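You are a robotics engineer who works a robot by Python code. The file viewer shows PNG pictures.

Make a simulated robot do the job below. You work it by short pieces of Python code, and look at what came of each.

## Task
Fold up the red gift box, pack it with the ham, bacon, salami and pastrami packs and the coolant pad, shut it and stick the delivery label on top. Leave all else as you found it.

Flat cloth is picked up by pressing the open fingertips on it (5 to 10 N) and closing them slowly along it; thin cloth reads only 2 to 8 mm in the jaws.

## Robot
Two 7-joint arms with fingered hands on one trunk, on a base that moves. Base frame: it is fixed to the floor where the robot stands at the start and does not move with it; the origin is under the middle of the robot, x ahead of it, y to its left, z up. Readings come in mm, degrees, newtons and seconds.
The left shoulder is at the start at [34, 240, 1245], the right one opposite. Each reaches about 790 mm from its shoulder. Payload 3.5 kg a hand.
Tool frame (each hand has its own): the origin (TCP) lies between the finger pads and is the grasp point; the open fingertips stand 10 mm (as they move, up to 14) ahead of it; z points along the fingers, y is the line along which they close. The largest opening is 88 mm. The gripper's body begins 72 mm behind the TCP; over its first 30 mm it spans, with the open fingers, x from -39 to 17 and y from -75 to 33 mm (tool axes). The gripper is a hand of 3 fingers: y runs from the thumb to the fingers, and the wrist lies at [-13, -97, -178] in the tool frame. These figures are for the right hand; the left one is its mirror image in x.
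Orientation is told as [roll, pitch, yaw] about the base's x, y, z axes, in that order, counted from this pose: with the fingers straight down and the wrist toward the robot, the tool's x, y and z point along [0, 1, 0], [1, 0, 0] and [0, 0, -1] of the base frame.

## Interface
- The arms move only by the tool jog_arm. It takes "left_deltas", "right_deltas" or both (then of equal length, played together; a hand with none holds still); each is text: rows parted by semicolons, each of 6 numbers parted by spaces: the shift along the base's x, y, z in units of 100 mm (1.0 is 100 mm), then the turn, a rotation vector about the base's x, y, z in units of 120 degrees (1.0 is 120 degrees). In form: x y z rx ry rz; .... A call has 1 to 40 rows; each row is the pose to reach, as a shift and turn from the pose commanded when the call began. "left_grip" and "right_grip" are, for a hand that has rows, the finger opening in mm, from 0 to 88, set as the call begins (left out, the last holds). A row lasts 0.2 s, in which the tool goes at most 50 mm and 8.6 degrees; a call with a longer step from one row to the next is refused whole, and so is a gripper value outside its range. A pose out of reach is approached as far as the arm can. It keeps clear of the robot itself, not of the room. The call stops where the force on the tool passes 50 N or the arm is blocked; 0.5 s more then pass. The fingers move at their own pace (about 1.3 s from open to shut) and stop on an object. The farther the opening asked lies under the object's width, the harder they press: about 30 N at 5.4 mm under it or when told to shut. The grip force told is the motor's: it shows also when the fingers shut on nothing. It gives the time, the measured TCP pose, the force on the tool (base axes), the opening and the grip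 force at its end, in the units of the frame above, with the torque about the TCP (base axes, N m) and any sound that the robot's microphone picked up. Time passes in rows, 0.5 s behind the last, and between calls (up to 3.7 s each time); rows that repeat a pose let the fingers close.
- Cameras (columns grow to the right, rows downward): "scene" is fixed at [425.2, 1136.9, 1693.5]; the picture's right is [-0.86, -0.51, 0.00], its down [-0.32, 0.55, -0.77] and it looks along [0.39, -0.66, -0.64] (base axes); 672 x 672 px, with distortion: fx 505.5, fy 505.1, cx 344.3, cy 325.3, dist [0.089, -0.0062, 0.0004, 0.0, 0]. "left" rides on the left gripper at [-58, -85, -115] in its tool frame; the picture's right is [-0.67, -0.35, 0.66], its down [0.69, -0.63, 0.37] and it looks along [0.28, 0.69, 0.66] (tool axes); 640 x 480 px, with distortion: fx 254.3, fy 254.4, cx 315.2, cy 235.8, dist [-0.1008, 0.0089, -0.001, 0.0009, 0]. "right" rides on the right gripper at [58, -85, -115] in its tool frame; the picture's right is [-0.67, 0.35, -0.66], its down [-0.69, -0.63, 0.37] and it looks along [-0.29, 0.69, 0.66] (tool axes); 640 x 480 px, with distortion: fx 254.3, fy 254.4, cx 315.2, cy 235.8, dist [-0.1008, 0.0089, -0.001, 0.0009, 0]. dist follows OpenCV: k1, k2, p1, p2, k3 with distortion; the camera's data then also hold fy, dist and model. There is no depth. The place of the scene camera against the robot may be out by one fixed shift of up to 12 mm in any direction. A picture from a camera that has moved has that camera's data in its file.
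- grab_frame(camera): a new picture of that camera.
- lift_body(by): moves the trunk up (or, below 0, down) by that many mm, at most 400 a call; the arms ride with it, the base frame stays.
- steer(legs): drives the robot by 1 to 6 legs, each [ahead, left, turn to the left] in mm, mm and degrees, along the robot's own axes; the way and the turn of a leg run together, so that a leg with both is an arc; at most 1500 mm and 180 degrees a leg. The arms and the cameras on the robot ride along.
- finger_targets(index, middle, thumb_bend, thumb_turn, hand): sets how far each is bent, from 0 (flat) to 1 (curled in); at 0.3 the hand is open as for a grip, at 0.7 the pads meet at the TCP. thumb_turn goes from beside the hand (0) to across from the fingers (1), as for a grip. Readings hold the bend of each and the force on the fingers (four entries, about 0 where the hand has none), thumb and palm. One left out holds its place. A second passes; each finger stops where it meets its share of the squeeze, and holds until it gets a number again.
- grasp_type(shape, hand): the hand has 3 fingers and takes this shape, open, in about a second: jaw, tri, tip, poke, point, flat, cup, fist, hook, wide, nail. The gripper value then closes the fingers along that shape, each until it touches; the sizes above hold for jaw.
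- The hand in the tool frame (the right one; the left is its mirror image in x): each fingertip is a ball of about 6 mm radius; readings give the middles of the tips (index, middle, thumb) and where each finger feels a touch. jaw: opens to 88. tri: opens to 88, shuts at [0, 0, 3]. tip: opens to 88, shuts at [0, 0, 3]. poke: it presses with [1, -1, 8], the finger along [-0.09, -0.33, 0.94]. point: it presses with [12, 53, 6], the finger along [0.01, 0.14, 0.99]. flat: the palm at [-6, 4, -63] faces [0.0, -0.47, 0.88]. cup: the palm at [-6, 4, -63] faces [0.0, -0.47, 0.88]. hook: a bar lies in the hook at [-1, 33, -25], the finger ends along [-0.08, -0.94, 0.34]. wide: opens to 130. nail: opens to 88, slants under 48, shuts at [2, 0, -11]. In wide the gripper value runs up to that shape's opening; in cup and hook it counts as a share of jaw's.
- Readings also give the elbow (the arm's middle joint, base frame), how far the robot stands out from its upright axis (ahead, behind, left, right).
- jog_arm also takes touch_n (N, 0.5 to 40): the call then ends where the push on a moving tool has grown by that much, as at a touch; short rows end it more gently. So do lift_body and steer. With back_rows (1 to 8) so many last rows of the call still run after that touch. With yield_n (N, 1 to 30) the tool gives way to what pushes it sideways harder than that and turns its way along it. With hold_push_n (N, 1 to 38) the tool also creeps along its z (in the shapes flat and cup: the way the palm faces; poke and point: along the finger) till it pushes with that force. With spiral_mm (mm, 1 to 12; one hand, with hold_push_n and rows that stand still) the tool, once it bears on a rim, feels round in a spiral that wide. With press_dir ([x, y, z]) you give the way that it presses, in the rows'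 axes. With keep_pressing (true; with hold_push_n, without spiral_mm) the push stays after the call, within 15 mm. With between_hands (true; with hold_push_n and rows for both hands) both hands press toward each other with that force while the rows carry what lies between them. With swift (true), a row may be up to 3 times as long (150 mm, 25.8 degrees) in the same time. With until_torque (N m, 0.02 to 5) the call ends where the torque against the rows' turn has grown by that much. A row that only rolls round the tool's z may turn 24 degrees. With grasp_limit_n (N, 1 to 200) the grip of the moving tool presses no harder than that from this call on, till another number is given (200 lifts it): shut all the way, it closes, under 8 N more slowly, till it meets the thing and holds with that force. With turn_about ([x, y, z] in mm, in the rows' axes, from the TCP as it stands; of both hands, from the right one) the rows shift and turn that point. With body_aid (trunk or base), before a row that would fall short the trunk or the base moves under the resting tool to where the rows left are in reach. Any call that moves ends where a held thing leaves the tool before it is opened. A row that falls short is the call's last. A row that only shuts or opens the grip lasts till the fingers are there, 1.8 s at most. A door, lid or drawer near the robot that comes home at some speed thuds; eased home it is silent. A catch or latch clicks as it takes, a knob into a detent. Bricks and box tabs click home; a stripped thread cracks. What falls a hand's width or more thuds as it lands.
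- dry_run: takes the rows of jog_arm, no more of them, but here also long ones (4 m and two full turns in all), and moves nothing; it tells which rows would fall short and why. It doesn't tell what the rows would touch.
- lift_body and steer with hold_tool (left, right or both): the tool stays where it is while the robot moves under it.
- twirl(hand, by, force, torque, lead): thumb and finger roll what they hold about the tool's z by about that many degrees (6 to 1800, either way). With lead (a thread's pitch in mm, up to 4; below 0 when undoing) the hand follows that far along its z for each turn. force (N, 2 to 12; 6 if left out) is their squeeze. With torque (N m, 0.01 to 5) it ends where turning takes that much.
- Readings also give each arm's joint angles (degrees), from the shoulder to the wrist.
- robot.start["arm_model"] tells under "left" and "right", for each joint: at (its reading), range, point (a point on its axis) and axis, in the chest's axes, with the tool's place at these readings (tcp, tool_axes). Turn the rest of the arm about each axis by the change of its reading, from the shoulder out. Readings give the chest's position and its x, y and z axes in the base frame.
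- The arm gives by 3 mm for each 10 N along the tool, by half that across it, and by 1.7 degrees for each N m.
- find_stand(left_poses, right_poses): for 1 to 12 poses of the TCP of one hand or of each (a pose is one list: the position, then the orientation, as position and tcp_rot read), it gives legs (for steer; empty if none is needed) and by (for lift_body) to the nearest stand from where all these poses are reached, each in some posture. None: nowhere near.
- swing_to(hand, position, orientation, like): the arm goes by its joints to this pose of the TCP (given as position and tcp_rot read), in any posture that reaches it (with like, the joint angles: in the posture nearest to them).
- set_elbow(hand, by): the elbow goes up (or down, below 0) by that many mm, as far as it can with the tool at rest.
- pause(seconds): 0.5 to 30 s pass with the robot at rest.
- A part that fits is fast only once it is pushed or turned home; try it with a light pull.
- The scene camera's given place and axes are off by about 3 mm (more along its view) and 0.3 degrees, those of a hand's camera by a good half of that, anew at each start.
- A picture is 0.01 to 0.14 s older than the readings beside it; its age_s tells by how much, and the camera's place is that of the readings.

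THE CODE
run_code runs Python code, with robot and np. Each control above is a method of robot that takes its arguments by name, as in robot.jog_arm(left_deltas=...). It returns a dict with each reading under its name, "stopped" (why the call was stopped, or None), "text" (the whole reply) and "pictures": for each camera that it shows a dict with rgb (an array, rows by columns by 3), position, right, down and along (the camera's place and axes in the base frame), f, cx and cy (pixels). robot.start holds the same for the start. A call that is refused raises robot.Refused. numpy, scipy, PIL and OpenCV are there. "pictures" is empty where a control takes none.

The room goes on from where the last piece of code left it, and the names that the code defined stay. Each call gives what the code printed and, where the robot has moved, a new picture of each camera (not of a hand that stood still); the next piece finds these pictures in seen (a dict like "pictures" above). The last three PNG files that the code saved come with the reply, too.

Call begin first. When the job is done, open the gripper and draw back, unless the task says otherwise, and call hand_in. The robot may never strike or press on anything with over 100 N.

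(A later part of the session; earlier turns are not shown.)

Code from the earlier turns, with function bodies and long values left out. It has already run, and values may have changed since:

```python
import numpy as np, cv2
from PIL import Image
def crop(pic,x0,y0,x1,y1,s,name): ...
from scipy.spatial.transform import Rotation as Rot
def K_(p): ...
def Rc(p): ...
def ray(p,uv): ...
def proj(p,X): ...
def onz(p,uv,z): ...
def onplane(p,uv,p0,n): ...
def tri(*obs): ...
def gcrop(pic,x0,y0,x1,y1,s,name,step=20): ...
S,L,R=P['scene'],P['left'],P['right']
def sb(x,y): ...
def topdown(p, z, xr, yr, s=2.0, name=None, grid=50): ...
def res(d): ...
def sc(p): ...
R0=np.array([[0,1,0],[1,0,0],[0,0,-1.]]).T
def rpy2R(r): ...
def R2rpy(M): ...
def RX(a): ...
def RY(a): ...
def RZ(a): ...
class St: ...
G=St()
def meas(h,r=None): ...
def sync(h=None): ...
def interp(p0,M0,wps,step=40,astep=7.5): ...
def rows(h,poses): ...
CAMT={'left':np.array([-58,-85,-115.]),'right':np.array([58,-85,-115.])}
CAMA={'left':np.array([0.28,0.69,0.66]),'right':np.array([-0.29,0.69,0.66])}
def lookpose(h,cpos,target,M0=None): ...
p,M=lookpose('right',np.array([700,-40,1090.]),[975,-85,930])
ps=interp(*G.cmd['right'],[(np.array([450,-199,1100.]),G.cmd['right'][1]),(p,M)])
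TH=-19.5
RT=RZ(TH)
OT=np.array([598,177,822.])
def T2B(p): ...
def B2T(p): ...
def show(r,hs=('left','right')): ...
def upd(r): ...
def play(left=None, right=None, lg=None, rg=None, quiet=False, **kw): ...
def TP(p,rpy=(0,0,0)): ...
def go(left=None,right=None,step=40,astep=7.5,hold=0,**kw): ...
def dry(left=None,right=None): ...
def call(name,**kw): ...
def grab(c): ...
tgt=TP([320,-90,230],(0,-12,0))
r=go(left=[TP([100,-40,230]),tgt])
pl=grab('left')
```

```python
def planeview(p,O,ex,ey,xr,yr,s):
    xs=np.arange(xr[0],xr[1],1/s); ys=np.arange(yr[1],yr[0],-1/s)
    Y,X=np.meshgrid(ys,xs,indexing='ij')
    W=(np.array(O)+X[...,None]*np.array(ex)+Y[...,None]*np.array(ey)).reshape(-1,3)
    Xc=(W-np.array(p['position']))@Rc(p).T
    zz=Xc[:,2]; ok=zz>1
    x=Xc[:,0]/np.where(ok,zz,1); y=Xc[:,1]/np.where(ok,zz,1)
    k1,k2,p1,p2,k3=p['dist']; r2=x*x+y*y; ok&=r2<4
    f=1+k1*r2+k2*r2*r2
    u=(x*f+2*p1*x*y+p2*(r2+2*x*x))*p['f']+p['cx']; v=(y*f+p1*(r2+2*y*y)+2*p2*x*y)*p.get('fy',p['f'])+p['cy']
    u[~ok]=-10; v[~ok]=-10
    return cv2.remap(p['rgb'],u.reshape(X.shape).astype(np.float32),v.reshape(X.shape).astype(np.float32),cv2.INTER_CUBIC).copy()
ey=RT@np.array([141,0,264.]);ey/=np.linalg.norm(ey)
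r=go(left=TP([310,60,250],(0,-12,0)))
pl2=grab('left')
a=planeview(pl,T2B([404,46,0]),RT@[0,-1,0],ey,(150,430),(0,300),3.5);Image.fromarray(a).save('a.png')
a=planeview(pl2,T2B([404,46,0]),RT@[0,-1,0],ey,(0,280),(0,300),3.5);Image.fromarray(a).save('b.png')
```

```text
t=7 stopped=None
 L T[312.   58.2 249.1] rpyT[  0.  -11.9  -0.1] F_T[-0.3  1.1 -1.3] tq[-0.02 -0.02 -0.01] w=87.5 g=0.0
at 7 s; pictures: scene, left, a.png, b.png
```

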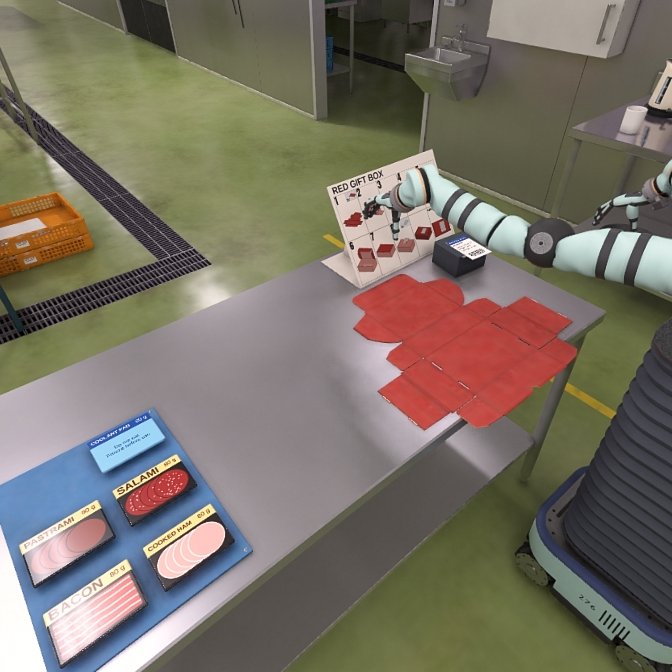

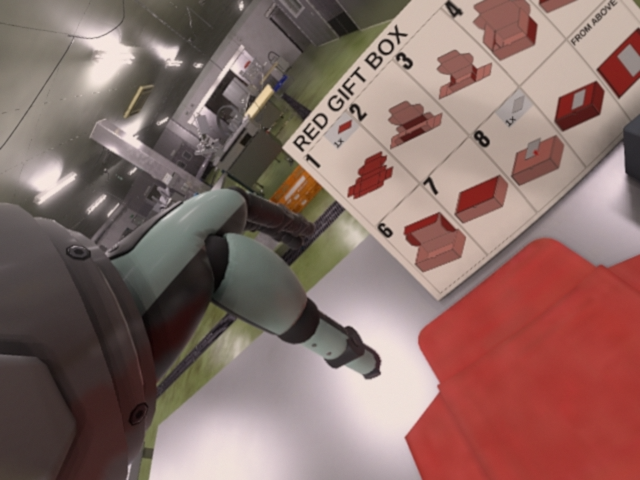

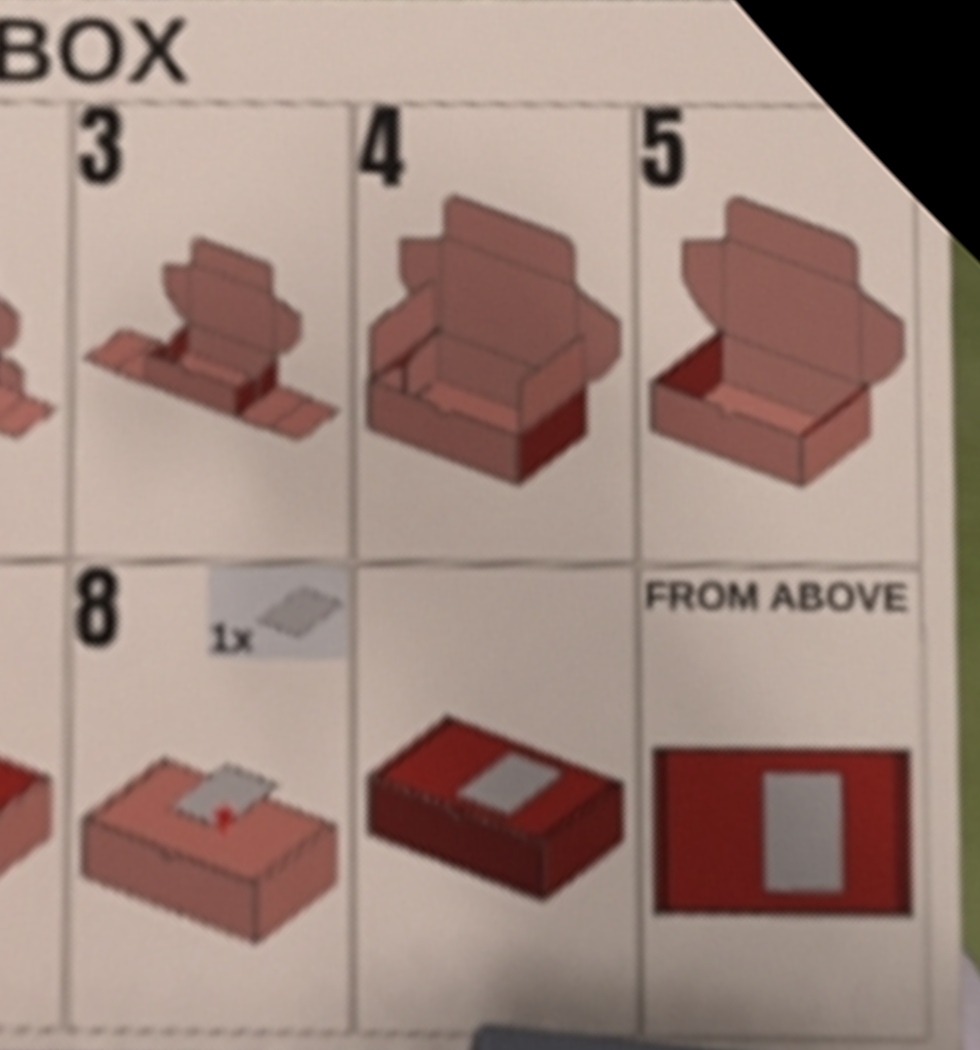

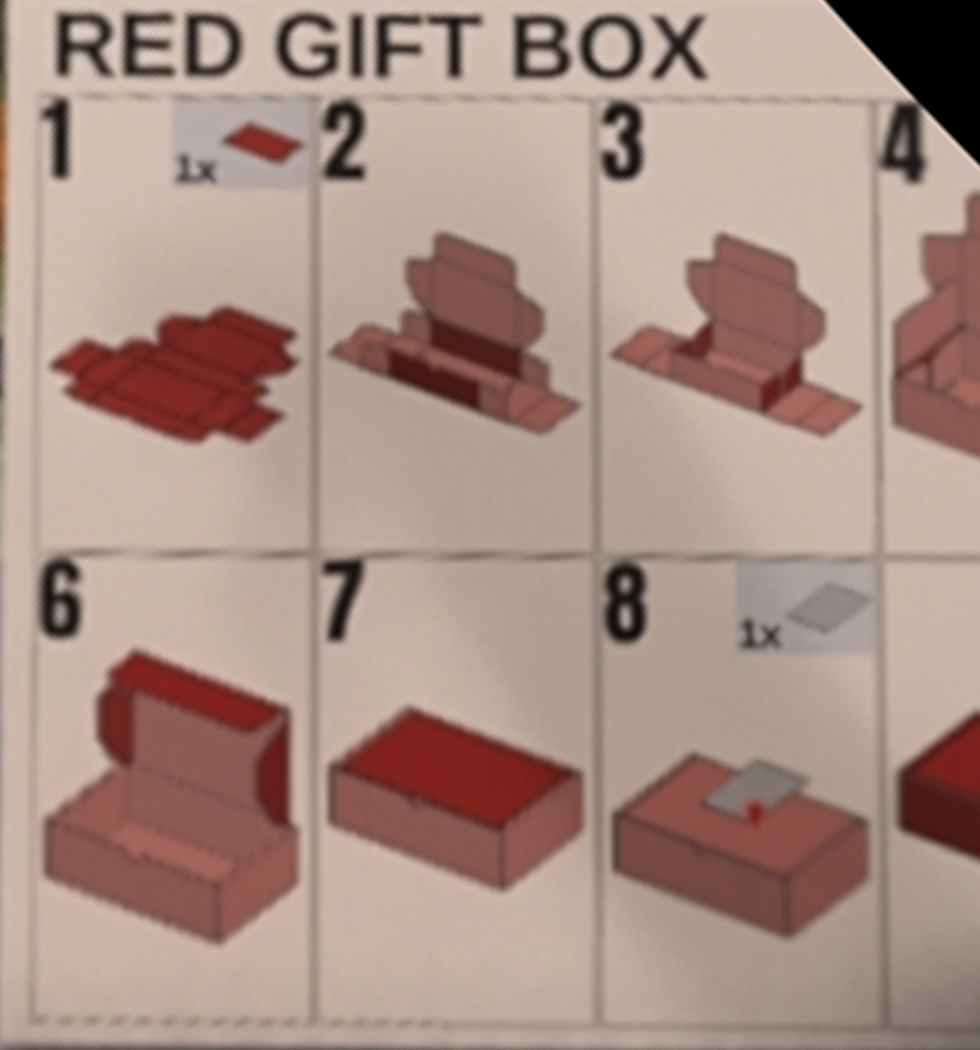

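```python
r=go(left=TP([30,-20,230]),right=TP([-20,-470,230]))
r=call('steer',legs=[[-40,267,0]])
print(B2T([*r['robot x, y, heading'][:2],0]),r['robot x, y, heading'])
def tview(p,w,ur,vr,s=2.0,name=None,grid=50):
    im=planeview(p,T2B([0,0,w]),RT@[0,-1,0],RT@[1,0,0],(-vr[1],-vr[0]),ur,s)
    if grid:
        for gu in range(int(np.ceil(ur[0]/grid))*grid,int(ur[1]),grid):
            r=int((ur[1]-gu)*s); cv2.putText(im,str(gu),(2,r+4),0,0.4,(255,255,0),1)
            for gv in range(int(np.ceil(vr[0]/grid))*grid,int(vr[1]),grid):
                c=int((vr[1]-gv)*s); cv2.drawMarker(im,(c,r),(0,255,255),cv2.MARKER_CROSS,5,1)
        for gv in range(int(np.ceil(vr[0]/grid))*grid,int(vr[1]),grid):
            c=int((vr[1]-gv)*s); cv2.putText(im,str(gv),(c-12,12),0,0.4,(255,255,0),1)
    if name: Image.fromarray(im).save(name)
    return im
pl,pr,ps=grab('left'),grab('right'),grab('scene')
tview(pl,0,(-180,420),(-300,300),2,'a.png');tview(pr,0,(-180,420),(-300,300),2,'b.png');
```

```text
t=11 stopped=None
 L T[ 30.5 -22.3 231.1] rpyT[ 0.3 -0.1 -0.3] F_T[ 0.3  0.  -0.2] tq[ 0.03 -0.02  0.03] w=87.5 g=0.2
 R T[ -20.9 -472.1  230.7] rpyT[0.  0.1 0. ] F_T[0.  0.  0.9] tq[-0.03 -0.02  0.01] w=87.7 g=0.0
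t=13 stopped=None
 L T[ -8.6 240.2 232.1] rpyT[ 0.4  0.  -0.3] F_T[ 0.4 -0.1  0.2] tq[0.01 0.01 0.02] w=87.5 g=0.1
 R T[ -59.6 -207.4  229.9] rpyT[ 0.   0.1 -0.1] F_T[ 0.6  0.3 -0.6] tq[-0.02 -0.04  0.  ] w=87.7 g=0.0
[-483.4   -1.6 -822. ] [141.8, 336.8, -19.7]
at 13 s; pictures: scene, right, left, a.png, b.png
```

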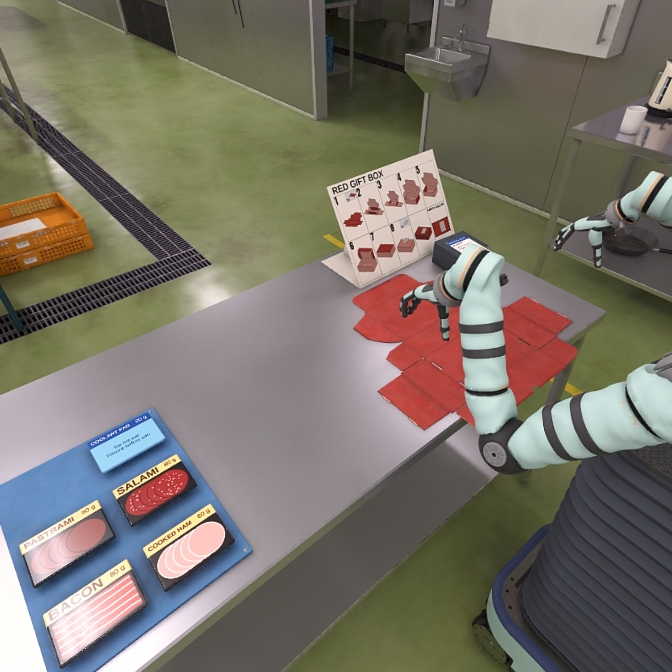

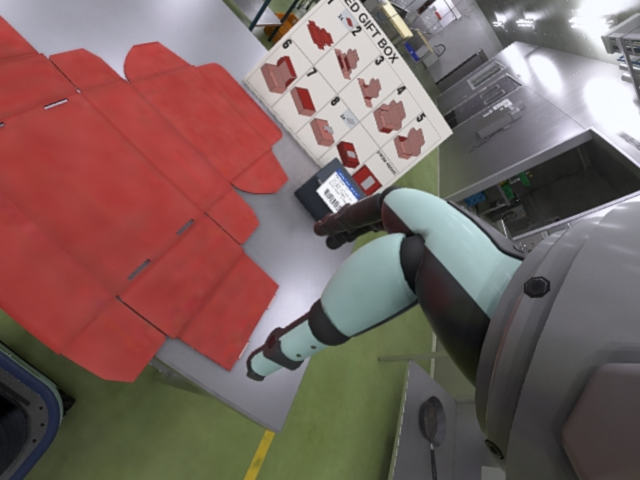

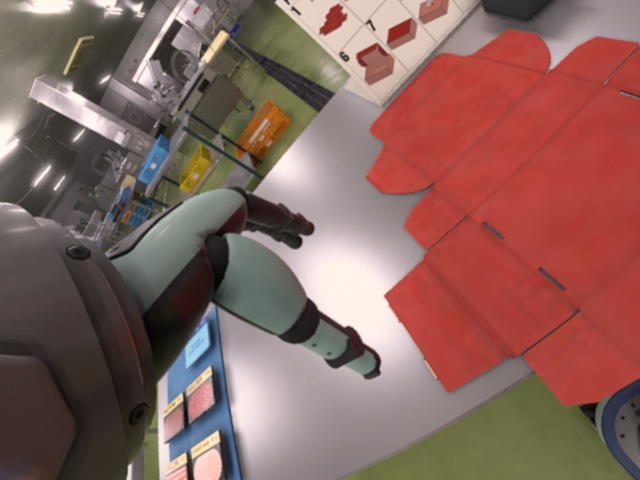

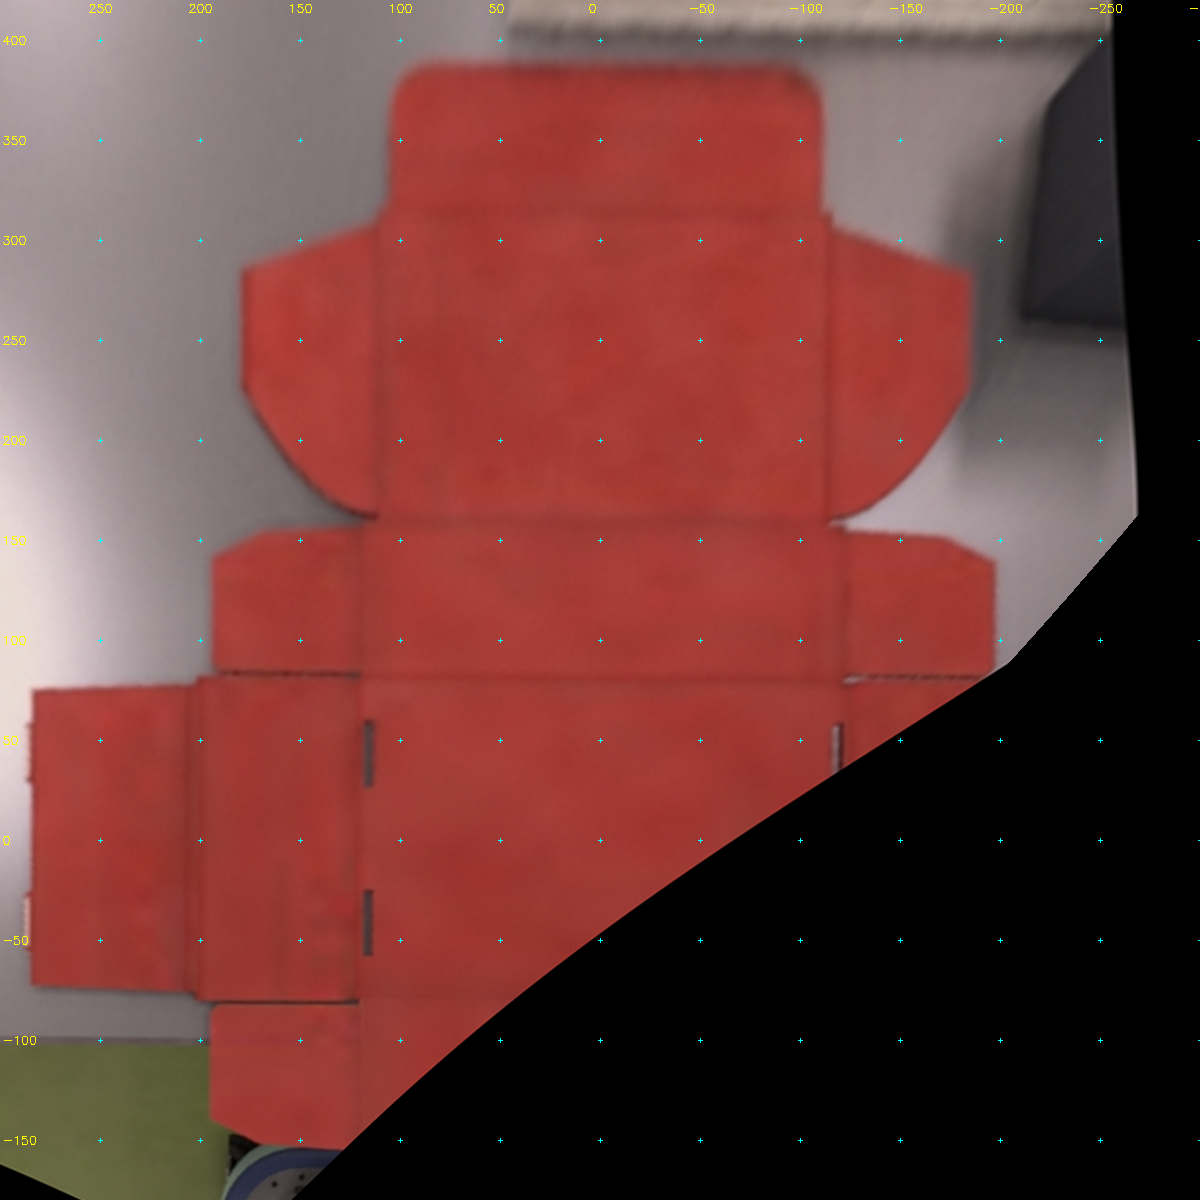

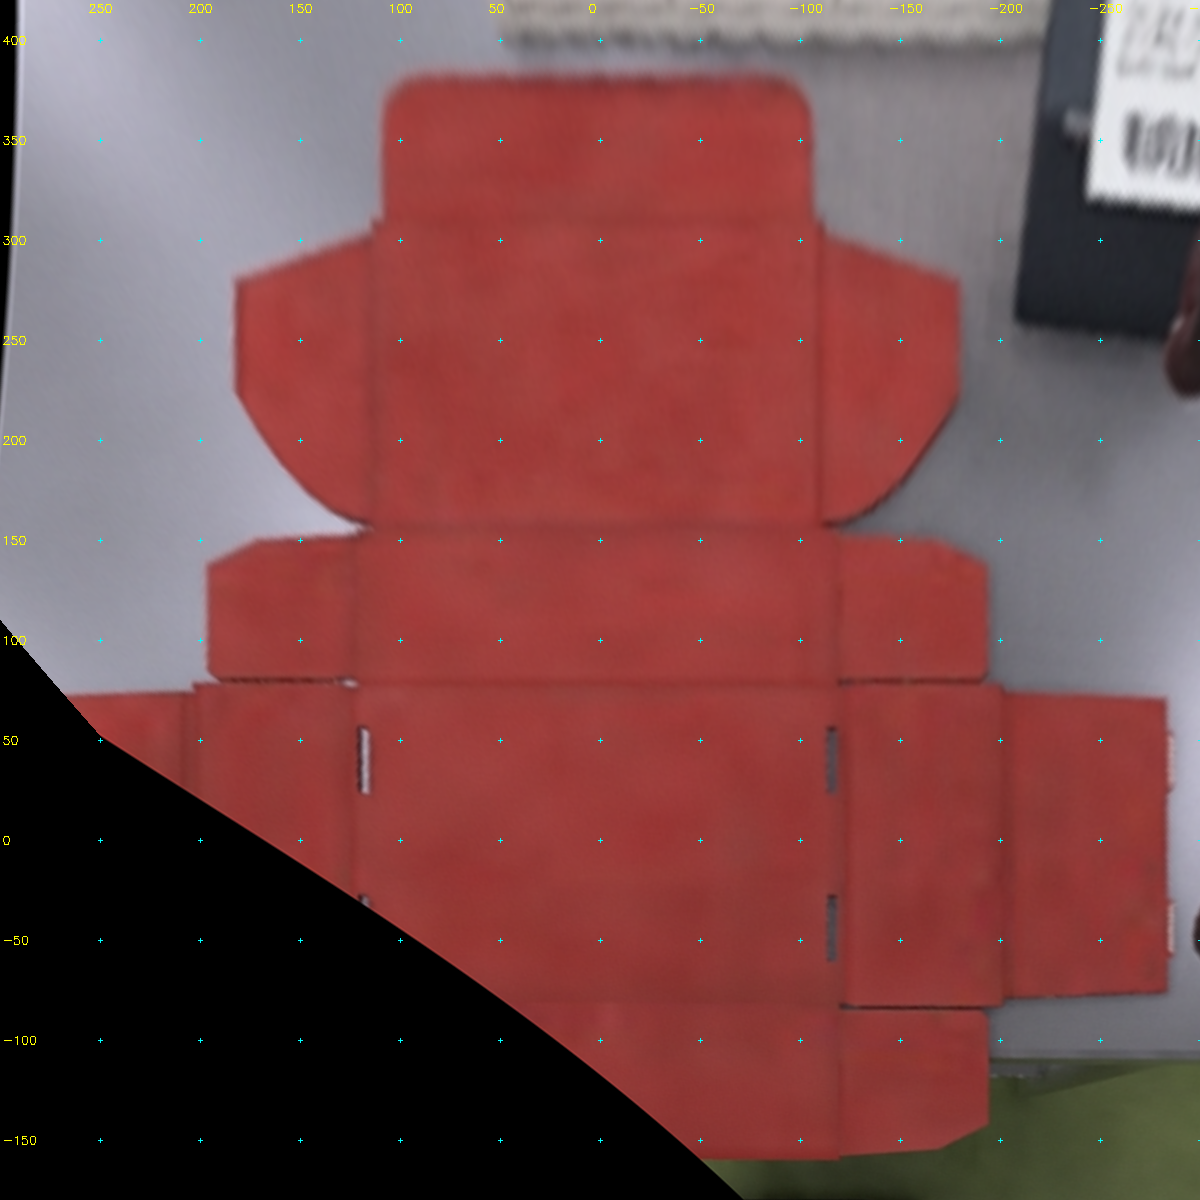

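```python
tl=TP([120,20,260],(0,0,-90))
tr=TP([-60,-150,230],(0,-25,0))
dry(left=tl,right=tr)
r=go(left=[TP([80,150,260],(0,0,-45)),tl],right=tr)
print(r['left_joint angles'],B2T(r['left_elbow']))
```

```text
every row is in reach
t=16 stopped=None
 L T[121.1  21.2 260.1] rpyT[ -0.2   0.  -90.1] F_T[0.1 0.1 0. ] tq[ 0.06 -0.01  0.  ] w=87.5 g=0.1
 R T[ -60.7 -147.7  230.1] rpyT[ -0.3 -24.9  -0.1] F_T[-0.3 -0.5 -0.1] tq[0.   0.02 0.01] w=87.7 g=0.0
[81.0, 8.0, -4.0, 32.9, 92.8, -114.4, -28.4] [-142.   193.1  383.6]
at 16 s; pictures: scene, right, left
```

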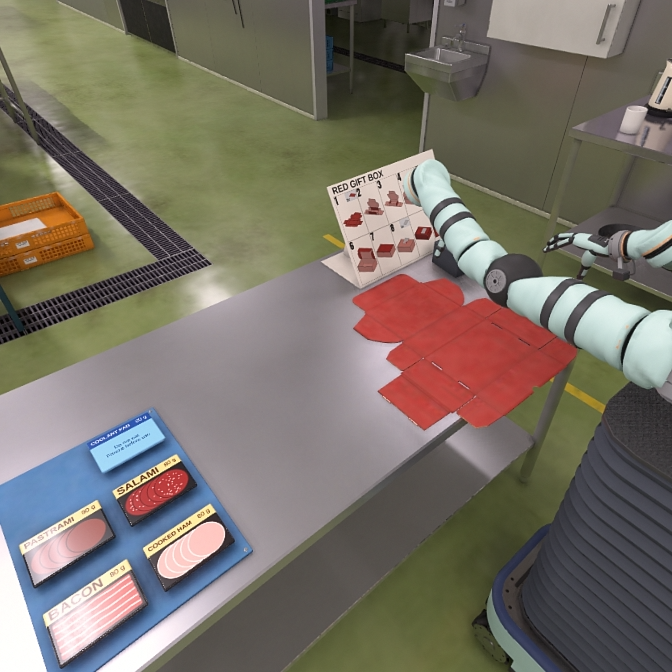

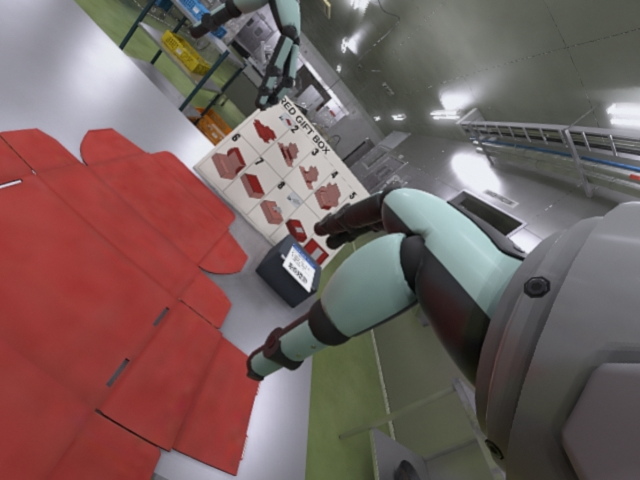

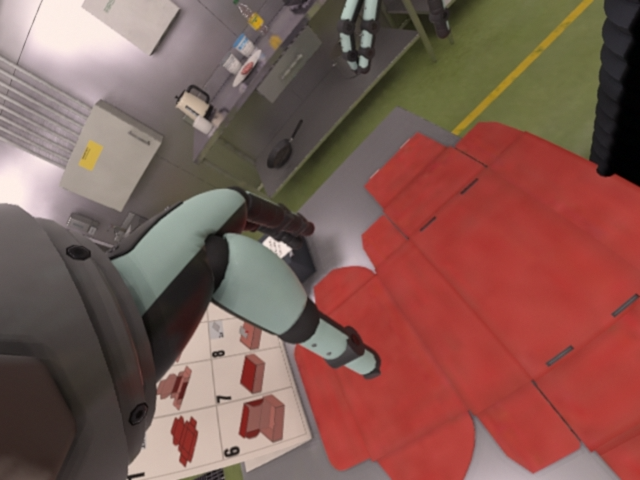

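```python
r=go(left=TP([100,-20,110],(0,0,-90)),right=TP([-60,-110,170],(0,-25,10)))
ims=[]
def handview(pic,h,s=2.0,xoff=0):
    p,M=meas(h)
    im=planeview(pic,p+M[:,0]*xoff,M[:,1],-M[:,2],(-150,110),(-30,200),s)
    for gy in range(-140,110,20):
        for gz in range(-20,200,20):
            cv2.circle(im,(int((gy+150)*s),int((200-gz)*s)),1 if (gy or gz) else 3,(255,255,0),-1)
    return im
for shp,g in [('jaw',88),('jaw',0),('nail',40),('poke',None),('point',None),('flat',None)]:
    upd(robot.grasp_type(shape=shp,hand='left'))
    if g is not None: r=go(left=G.cmd['left'],lg=g,hold=1,quiet=True)
    print(shp,g,G.last['left_fingertips'],G.last['left_bend'])
    im=handview(grab('right'),'left');cv2.putText(im,shp,(10,20),0,0.7,(255,255,255),2);ims.append(im)
Image.fromarray(np.vstack([np.hstack(ims[:3]),np.hstack(ims[3:])])).save('a.png')
```

```text
t=18 stopped=None
 L T[101.1 -17.4 110.6] rpyT[ -0.1   0.1 -90. ] F_T[-0.2  0.2 -0.1] tq[ 0.02 -0.    0.02] w=87.5 g=0.1
 R T[ -62.3 -108.4  170.3] rpyT[ -0.1 -25.   10.2] F_T[-0.1  0.1  0.2] tq[-0.04  0.02 -0.06] w=87.7 g=0.0
jaw 88 [[-5.4, 48.9, 2.4], [9.0, 50.1, 3.1], [0.1, -49.5, 0.9]] [0.3, 0.3, 0.3, 0.97]
jaw 0 [[-4.8, 1.4, 3.0], [7.7, 0.2, 1.3], [0.5, -3.1, 1.5]] [0.71, 0.72, 0.72, 1.0]
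nail 40 [[-1.0, 24.7, -11.3], [8.2, -2.7, -38.6], [-0.2, -25.3, -12.4]] [0.61, 0.93, 0.39, 1.0]
poke None [[-1.6, 2.5, 3.6], [7.3, -2.6, -34.4], [-12.0, 1.4, -30.3]] [0.7, 0.9, 1.0, 0.91]
point None [[-10.7, 51.8, 1.6], [9.6, -5.8, -46.1], [-16.8, 27.3, -23.6]] [0.28, 0.98, 0.98, 0.6]
flat None [[-9.8, 78.1, -16.4], [9.2, 82.9, -9.9], [-33.4, 49.0, -40.4]] [0.03, 0.05, 0.34, 0.13]
at 30 s; pictures: scene, right, left, a.png
```

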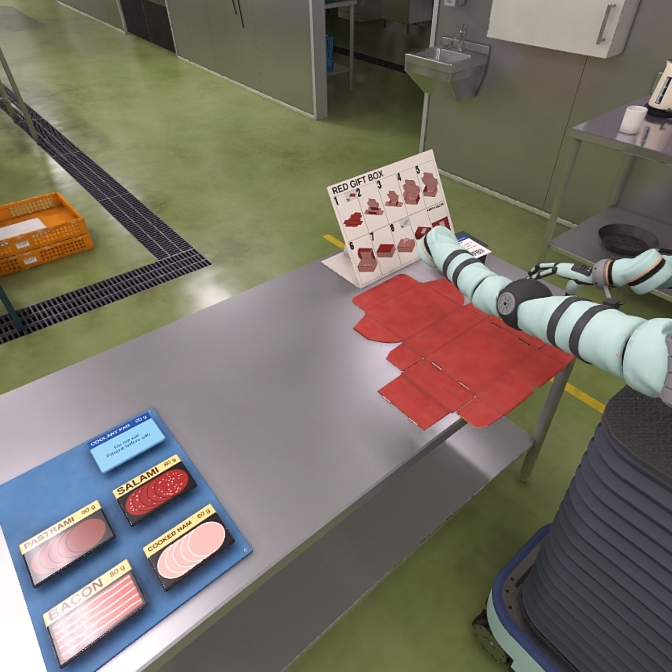

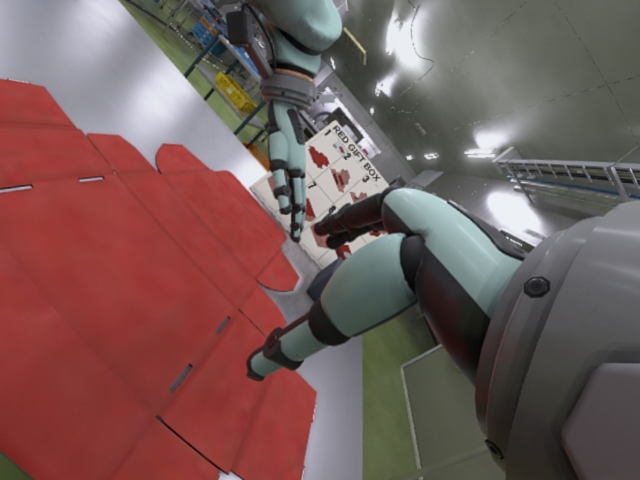

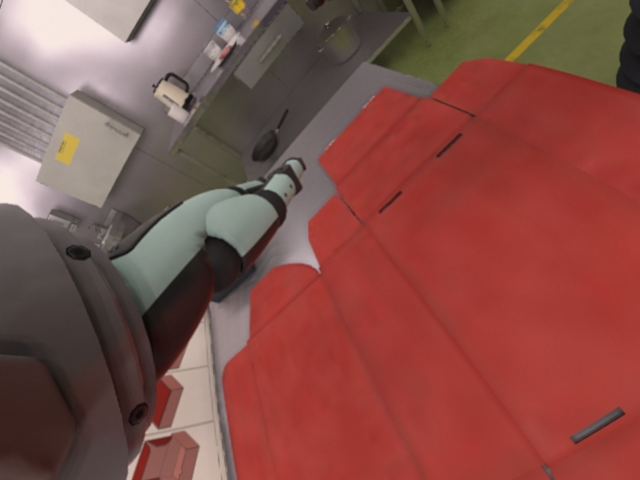

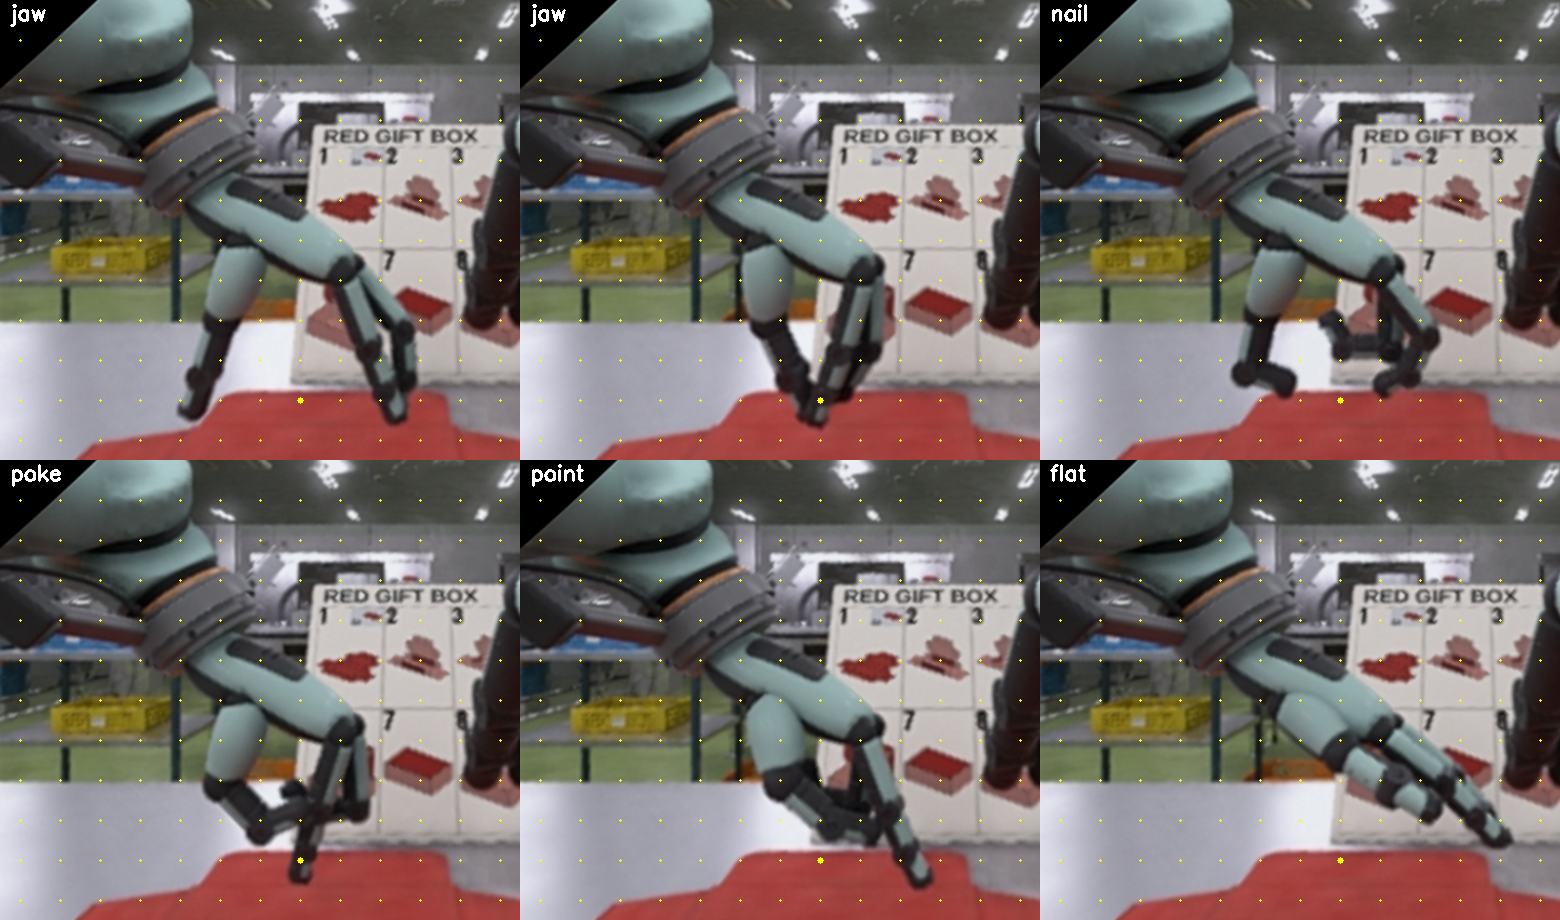

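```python
def tips(h,r=None):
    r=r or G.last; p,M=meas(h,r)
    return np.array([B2T(p+M@np.array(t)) for t in r[h+'_fingertips']])
def cur(h):
    p,M=G.cmd[h]; return B2T(p),RT.T@M
def rel(h,d,rot=None):
    p,M=cur(h); return TP(p+np.array(d,float),M if rot is None else rot@M)
def F(h,r=None): return RT.T@np.array((r or G.last)[h+'_contact_force'])
r=go(right=TP([-60,-230,200],(0,0,0)),quiet=True)
upd(robot.grasp_type(shape='poke',hand='left'))
r=go(left=[TP([30,200,110],(0,0,-50)),TP([20,320,30],(0,0,-30))])
r=go(left=rel('left',[0,0,-35]),step=3,touch_n=2)
print(tips('left')[0]);r=call('pause',seconds=0.5);print(tips('left')[0])
r=go(left=[rel('left',[0,0,40]),TP([20,60,50],(0,0,-60)),TP([20,60,25],(0,0,-60))],quiet=True)
r=go(left=rel('left',[0,0,-30]),step=3,touch_n=2)
print(tips('left')[0]);r=call('pause',seconds=0.5);print(tips('left')[0]);print(r['text'])
```

```text
t=36 stopped=None
 L T[ 19.1 324.2  31.1] rpyT[ -0.5   0.  -29.8] F_T[ 0.3 -0.1 -0.9] tq[-0.01 -0.   -0.02] w=0.1 g=0.0
t=39 stopped=stopped in row 10 (left hand): the force on the tool changed by as much as was asked; the commanded pose now lies on the row's line, as far along as the tool got
 L T[ 19.9 323.6   7.9] rpyT[ -0.5  -0.1 -29.8] F_T[ 0.  -0.7  1.5] tq[-0.01 -0.01  0.01] w=0.1 g=0.1
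  | left_touch: [[-4.9, 3.3, 8.9], -, -]
[ 19.  321.9   4.8]
t=39 stopped=None
 L T[ 20.9 324.5   6.8] rpyT[ -0.5  -0.1 -29.8] F_T[0.2 0.6 0.5] tq[ 0.   -0.01  0.02] w=0.1 g=0.0
 R T[ -61.2 -226.5  200. ] rpyT[ 0.  -0.2  0.3] F_T[0.7 0.7 0.7] tq[0.02 0.02 0.  ] w=87.7 g=0.0
  | left_touch: [[-3.9, 4.7, 9.7], -, -]
[ 21.  322.4   3.1]
t=43 stopped=stopped in row 7 (left hand): the force on the tool changed by as much as was asked; the commanded pose now lies on the row's line, as far along as the tool got
 L T[19.8 59.2 10.7] rpyT[  0.2   0.2 -60.2] F_T[ 0.5  0.5 -0.2] tq[-0.03 -0.01  0.01] w=0.1 g=0.2
  | left_touch: [[-3.1, 2.2, 9.2], -, -]
[18.3 58.4  8.8]
t=44 stopped=None
 L T[19.6 59.4 10.5] rpyT[  0.2   0.2 -60.2] F_T[0.5 0.1 1.1] tq[ 0.03  0.03 -0.01] w=0.1 g=0.1
 R T[ -61.  -227.4  200. ] rpyT[ 0.  -0.2  0.3] F_T[-0.3 -0.2  0.5] tq[-0.03 -0.01 -0.04] w=87.7 g=0.1
[17.9 58.4  7.9]
t: 43.9
left_position: [636.3, 226.4, 832.5]
left_tcp_rot: [0.2, 0.2, -79.7]
left_contact_force: [0.5, -0.1, 1.1]
left_mean force: [-0.01, -0.05, 0.1]
left_wrist_torque: [0.04, 0.02, -0.01]
left_width: 0.1
left_grip_force: 0.1
left_shape: poke
left_bend: [0.71, 0.93, 1.0, 1.0]
left_finger forces: [0.1, 0.0, 0.1, 0.0, 0.1, 0.0]
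left_fingertips: [[-2.0, 0.0, 2.6], [7.3, -3.3, -39.2], [-5.6, -3.1, -35.2]]
left_joint angles: [32.3, 12.5, -22.4, 78.4, 65.4, -80.3, -11.0]
left_elbow: [430.3, 531.1, 993.9]
right_position: [464.6, -17.0, 1022.0]
right_tcp_rot: [0.0, -0.2, -19.2]
right_contact_force: [-0.4, -0.1, 0.5]
right_mean force: [0.2, -0.22, 0.07]
right_wrist_torque: [-0.03, 0.0, -0.04]
right_width: 87.7
right_grip_force: 0.1
right_shape: jaw
right_bend: [0.3, 0.3, 0.3, 0.97]
right_finger forces: [0.1, 0.1, 0.0, 0.1, 0.1, 0.1]
right_fingertips: [[4.7, 48.7, 1.8], [-9.2, 50.1, 3.1], [0.1, -49.6, 0.6]]
right_joint angles: [34.8, 60.7, -30.3, 132.9, 76.0, -108.6, 94.9]
right_elbow: [156.5, -172.5, 1124.7]
trunk travel left (down, up): [-314.0, 141.0]
robot x, y, heading: [141.7, 336.6, -19.7]
stands out: [538.0, 251.0, 346.0, 551.0]
chest position: [130.9, 342.1, 1238.0]
chest axes: [[0.9408, -0.3343, -0.0563], [0.3348, 0.9423, 0.0007], [0.0528, -0.0196, 0.9984]]
at 44 s; pictures: scene, right, left
```

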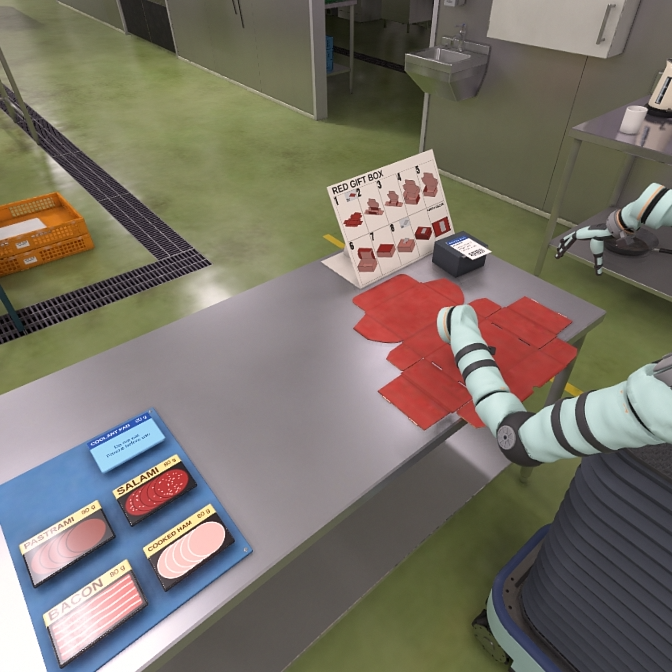

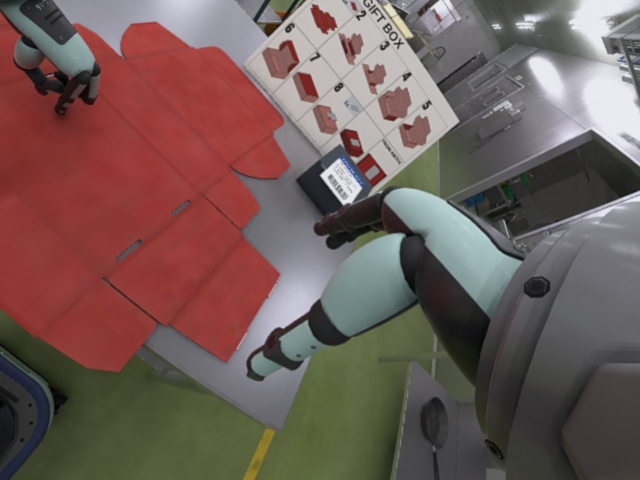

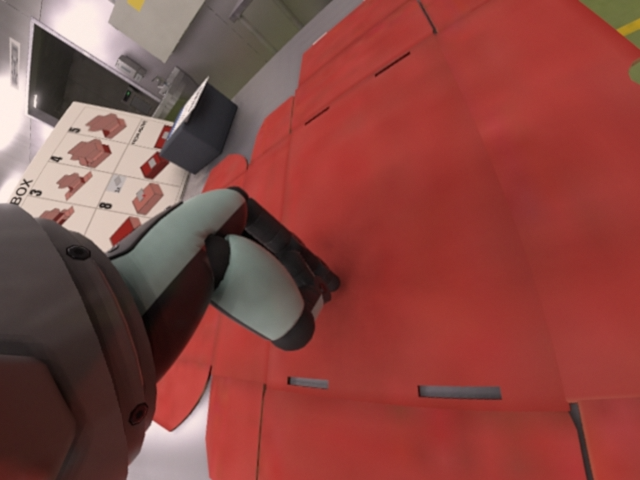

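```python
r=go(left=rel('left',[0,0,30]),quiet=True)
upd(robot.grasp_type(shape='jaw',hand='left'))
r=go(left=TP([35,30,25],(0,0,-80)),lg=60,hold=3,quiet=True)
print(G.last['left_fingertips'])
r=go(left=rel('left',[0,0,-25]),step=4,touch_n=3)
r=go(left=G.cmd['left'],hold=6,hold_push_n=10,keep_pressing=True)
print(tips('left'),r['left_finger forces'])
upd(robot.grasp_type(shape='flat',hand='right'))
print(G.last['right_fingertips'])
def tipP(tipT,rpy,off):
    M=rpy2R(rpy) if np.shape(rpy)==(3,) else np.array(rpy)
    return TP(np.array(tipT,float)-M@np.array(off,float),M)
FLATR=np.array([-9.2,82.9,-9.9])
for yaw in (30,45,60):
    print(yaw);dry(right=[tipP([-150,-120,120],(0,-35,yaw),FLATR),tipP([-190,-20,-15],(0,-35,yaw),FLATR),tipP([-135,-20,-15],(0,-35,yaw),FLATR)])
```

```text
[[-4.7, 36.3, 2.9], [9.3, 35.6, 3.1], [0.2, -36.8, 2.7]]
t=49 stopped=stopped in row 6 (left hand): the force on the tool changed by as much as was asked; the commanded pose now lies on the row's line, as far along as the tool got
 L T[35.7 30.2 10.6] rpyT[  0.   -0.2 -80.1] F_T[ 0.  -0.4  0.7] tq[-0.03 -0.01  0.02] w=59.7 g=0.2
  | left_touch: [-, [7.5, 36.4, 10.5], -]
t=51 stopped=None
 L T[35.1 30.2 10.4] rpyT[  0.1  -0.5 -80. ] F_T[-0.4  1.1 10.5] tq[-0.16 -0.06 -0.01] w=59.2 g=0.1
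  | left_touch: [-, [7.3, 36.0, 9.4], [-2.6, -41.6, 8.2]]
[[36.8 -6.4  7.8]
 [50.5 -3.3  7.6]
 [28.6 65.8  8.8]] [0.0, 7.9, 0.0, 0.1, 2.7, 0.1]
[[8.8, 76.7, -16.2], [-8.1, 85.9, -13.6], [39.3, 42.9, -36.4]]
30
right hand would fall short: row 2, 3 (row 2: the arm would meet the robot's body; short by 81.0 mm and 0.0 degrees; the last pose is in reach with the trunk moved by -50.0 mm; with body_aid the robot looks for a place from which the rows are in reach)
45
right hand would fall short: row 2, 3 (row 2: the arm would meet the robot's body; short by 34.0 mm and 0.0 degrees; another posture of the arm reaches the last pose; with body_aid the robot looks for a place from which the rows are in reach)
60
every row is in reach
at 52 s; pictures: scene, right, left
```

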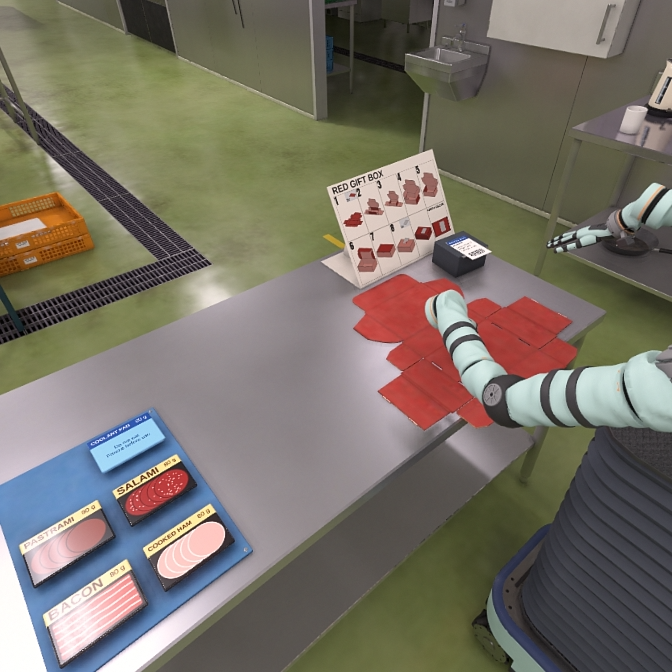

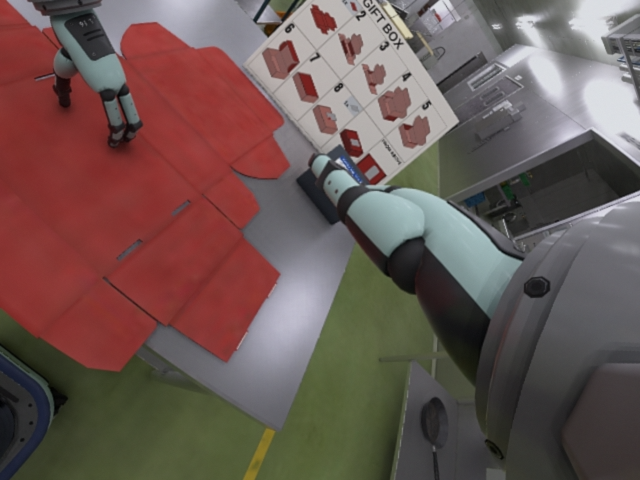

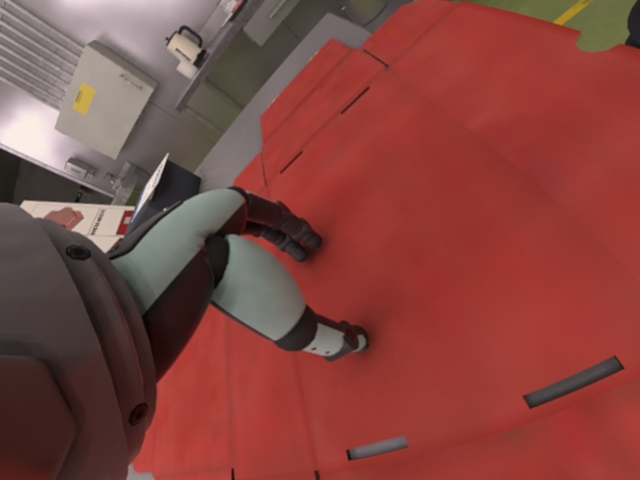

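```python
o=(0,-42,65)
path=[tipP([-150,-100,130],(0,-35,50),FLATR),tipP([-190,-20,60],o,FLATR),tipP([-190,-20,-25],o,FLATR),tipP([-135,-20,-25],o,FLATR)]
dry(right=path)
r=go(right=path[:2])
r=go(right=path[2:],step=15,touch_n=4)
print(tips('right'))
```

```text
right hand would fall short: row 3, 4 (row 3: the arm would meet the robot's body; short by 7.0 mm and 0.0 degrees; another posture of the arm reaches the last pose; with body_aid the robot looks for a place from which the rows are in reach)
t=56 stopped=None
 R T[-223.7  -63.8   -3.5] rpyT[ -0.4 -42.2  65.6] F_T[-0.3 -1.2 -0.3] tq[-0.01  0.02  0.02] w=80.7 g=0.1
  | left_touch: [[-7.9, 37.2, 9.1], [6.4, 35.1, 9.3], [-3.4, -34.9, 8.8]]
t=59 stopped=None
 R T[-221.7  -63.3  -81.4] rpyT[ -0.3 -42.2  65.5] F_T[-0.2  0.   0.3] tq[ 0.   -0.03  0.02] w=80.7 g=0.0
  | left_touch: [[-8.1, 37.0, 9.5], [7.3, 34.4, 8.4], [-2.8, -35.5, 9.2]]
  | right hand out of reach, approached as far as the arm can: row 6 (row 6: the arm would meet the robot's body; short by 6.0 mm and 0.0 degrees)
[[-211.5  -17.5  -12. ]
 [-191.7  -16.8   -9.5]
 [-248.5  -40.4  -20.8]]
at 59 s; pictures: scene, right, left
```

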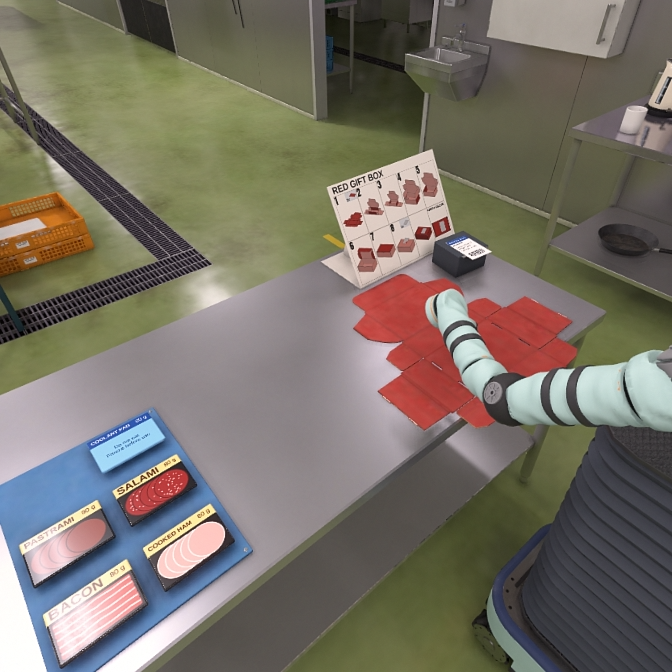

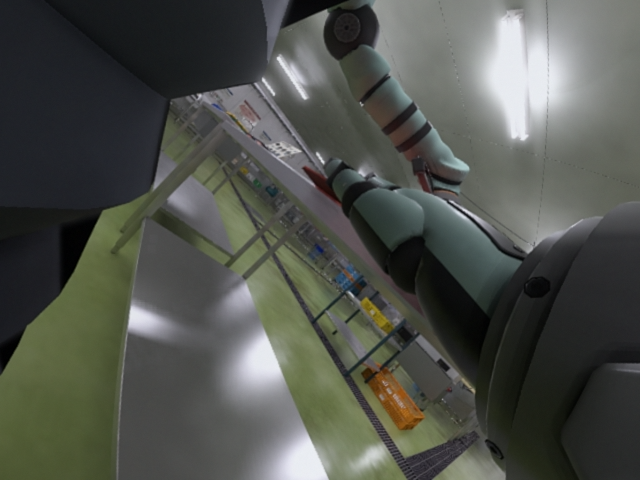

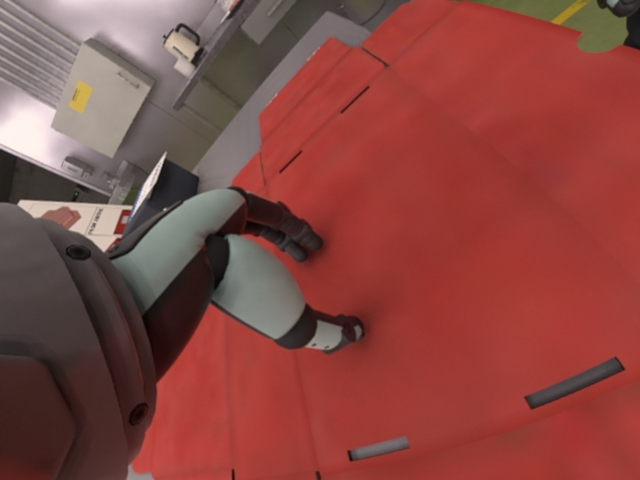

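```python
sync('right');FLATR=np.array(G.last['right_fingertips'][1]);print(FLATR)
o=(0,-42,65)
r=go(right=[tipP([-178,-20,-22],o,FLATR),tipP([-135,-20,-22],o,FLATR)],step=12,touch_n=4)
print(tips('right'))
def fw(th,rr=55,v=-20,u0=-80,off=7.5):
    t=np.radians(th);d=np.array([-np.cos(t),0,np.sin(t)]);n=np.array([-np.sin(t),0,-np.cos(t)])
    return np.array([u0,v,0.])+d*rr+n*off
r=go(right=[tipP(fw(t),o,FLATR) for t in (0,15,30,45)],step=6,hold=4)
print(tips('right'),r['right_mean force'],r['right_finger forces'],r['left_contact_force'])
pA=grab('left')
r=go(right=tipP(fw(45)+[-25,0,-35],o,FLATR),step=10,hold=3)
pB=grab('left')
Image.fromarray(np.hstack([pA['rgb'],pB['rgb']])).save('a.png')
```

```text
[ -8.1  88.9 -16.4]
t=59 stopped=None
 R T[-221.8  -63.7  -81.4] rpyT[ -0.3 -42.1  65.5] F_T[-0.1 -1.1  0.1] tq[-0.01 -0.    0.01] w=80.7 g=0.1
  | left_touch: [[-8.3, 37.3, 9.2], [7.5, 35.5, 8.6], [-3.5, -35.2, 9.2]]
  | right hand out of reach, approached as far as the arm can: row 1 (row 1: the arm would meet the robot's body; short by 9.0 mm and 0.0 degrees)
[[-211.5  -17.8  -12.1]
 [-191.7  -17.    -9.6]
 [-248.5  -40.7  -20.9]]
t=64 stopped=None
 R T[-157.4  -66.7  -38.6] rpyT[ -0.1 -42.1  65.2] F_T[-2.7  0.8 -2.7] tq[-0.17 -0.15  0.19] w=80.7 g=0.1
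  | left_touch: [-, -, [-2.2, -36.0, 8.5]]
  | right_touch: [-, [-13.2, 92.8, -23.1], -]
[[-146.8  -20.9   30.7]
 [-125.1  -21.1   34. ]
 [-183.9  -43.6   22. ]] [-3.18, 1.48, -3.37] [0.1, 4.0, 0.1, 0.1, 0.0, 0.1] [0.2, -4.5, 10.2]
t=66 stopped=None
 R T[-181.3  -65.9  -73.5] rpyT[  0.2 -42.1  64.7] F_T[-0.7  0.2 -0.1] tq[-0.01  0.07 -0.05] w=80.7 g=0.2
  | left_touch: [[-8.4, 39.2, 9.6], [8.6, 35.2, 10.3], [-3.9, -41.2, 9.9]]
  | right_touch: [-, [-9.3, 84.3, -31.4], -]
at 66 s; pictures: scene, right, left, a.png
```

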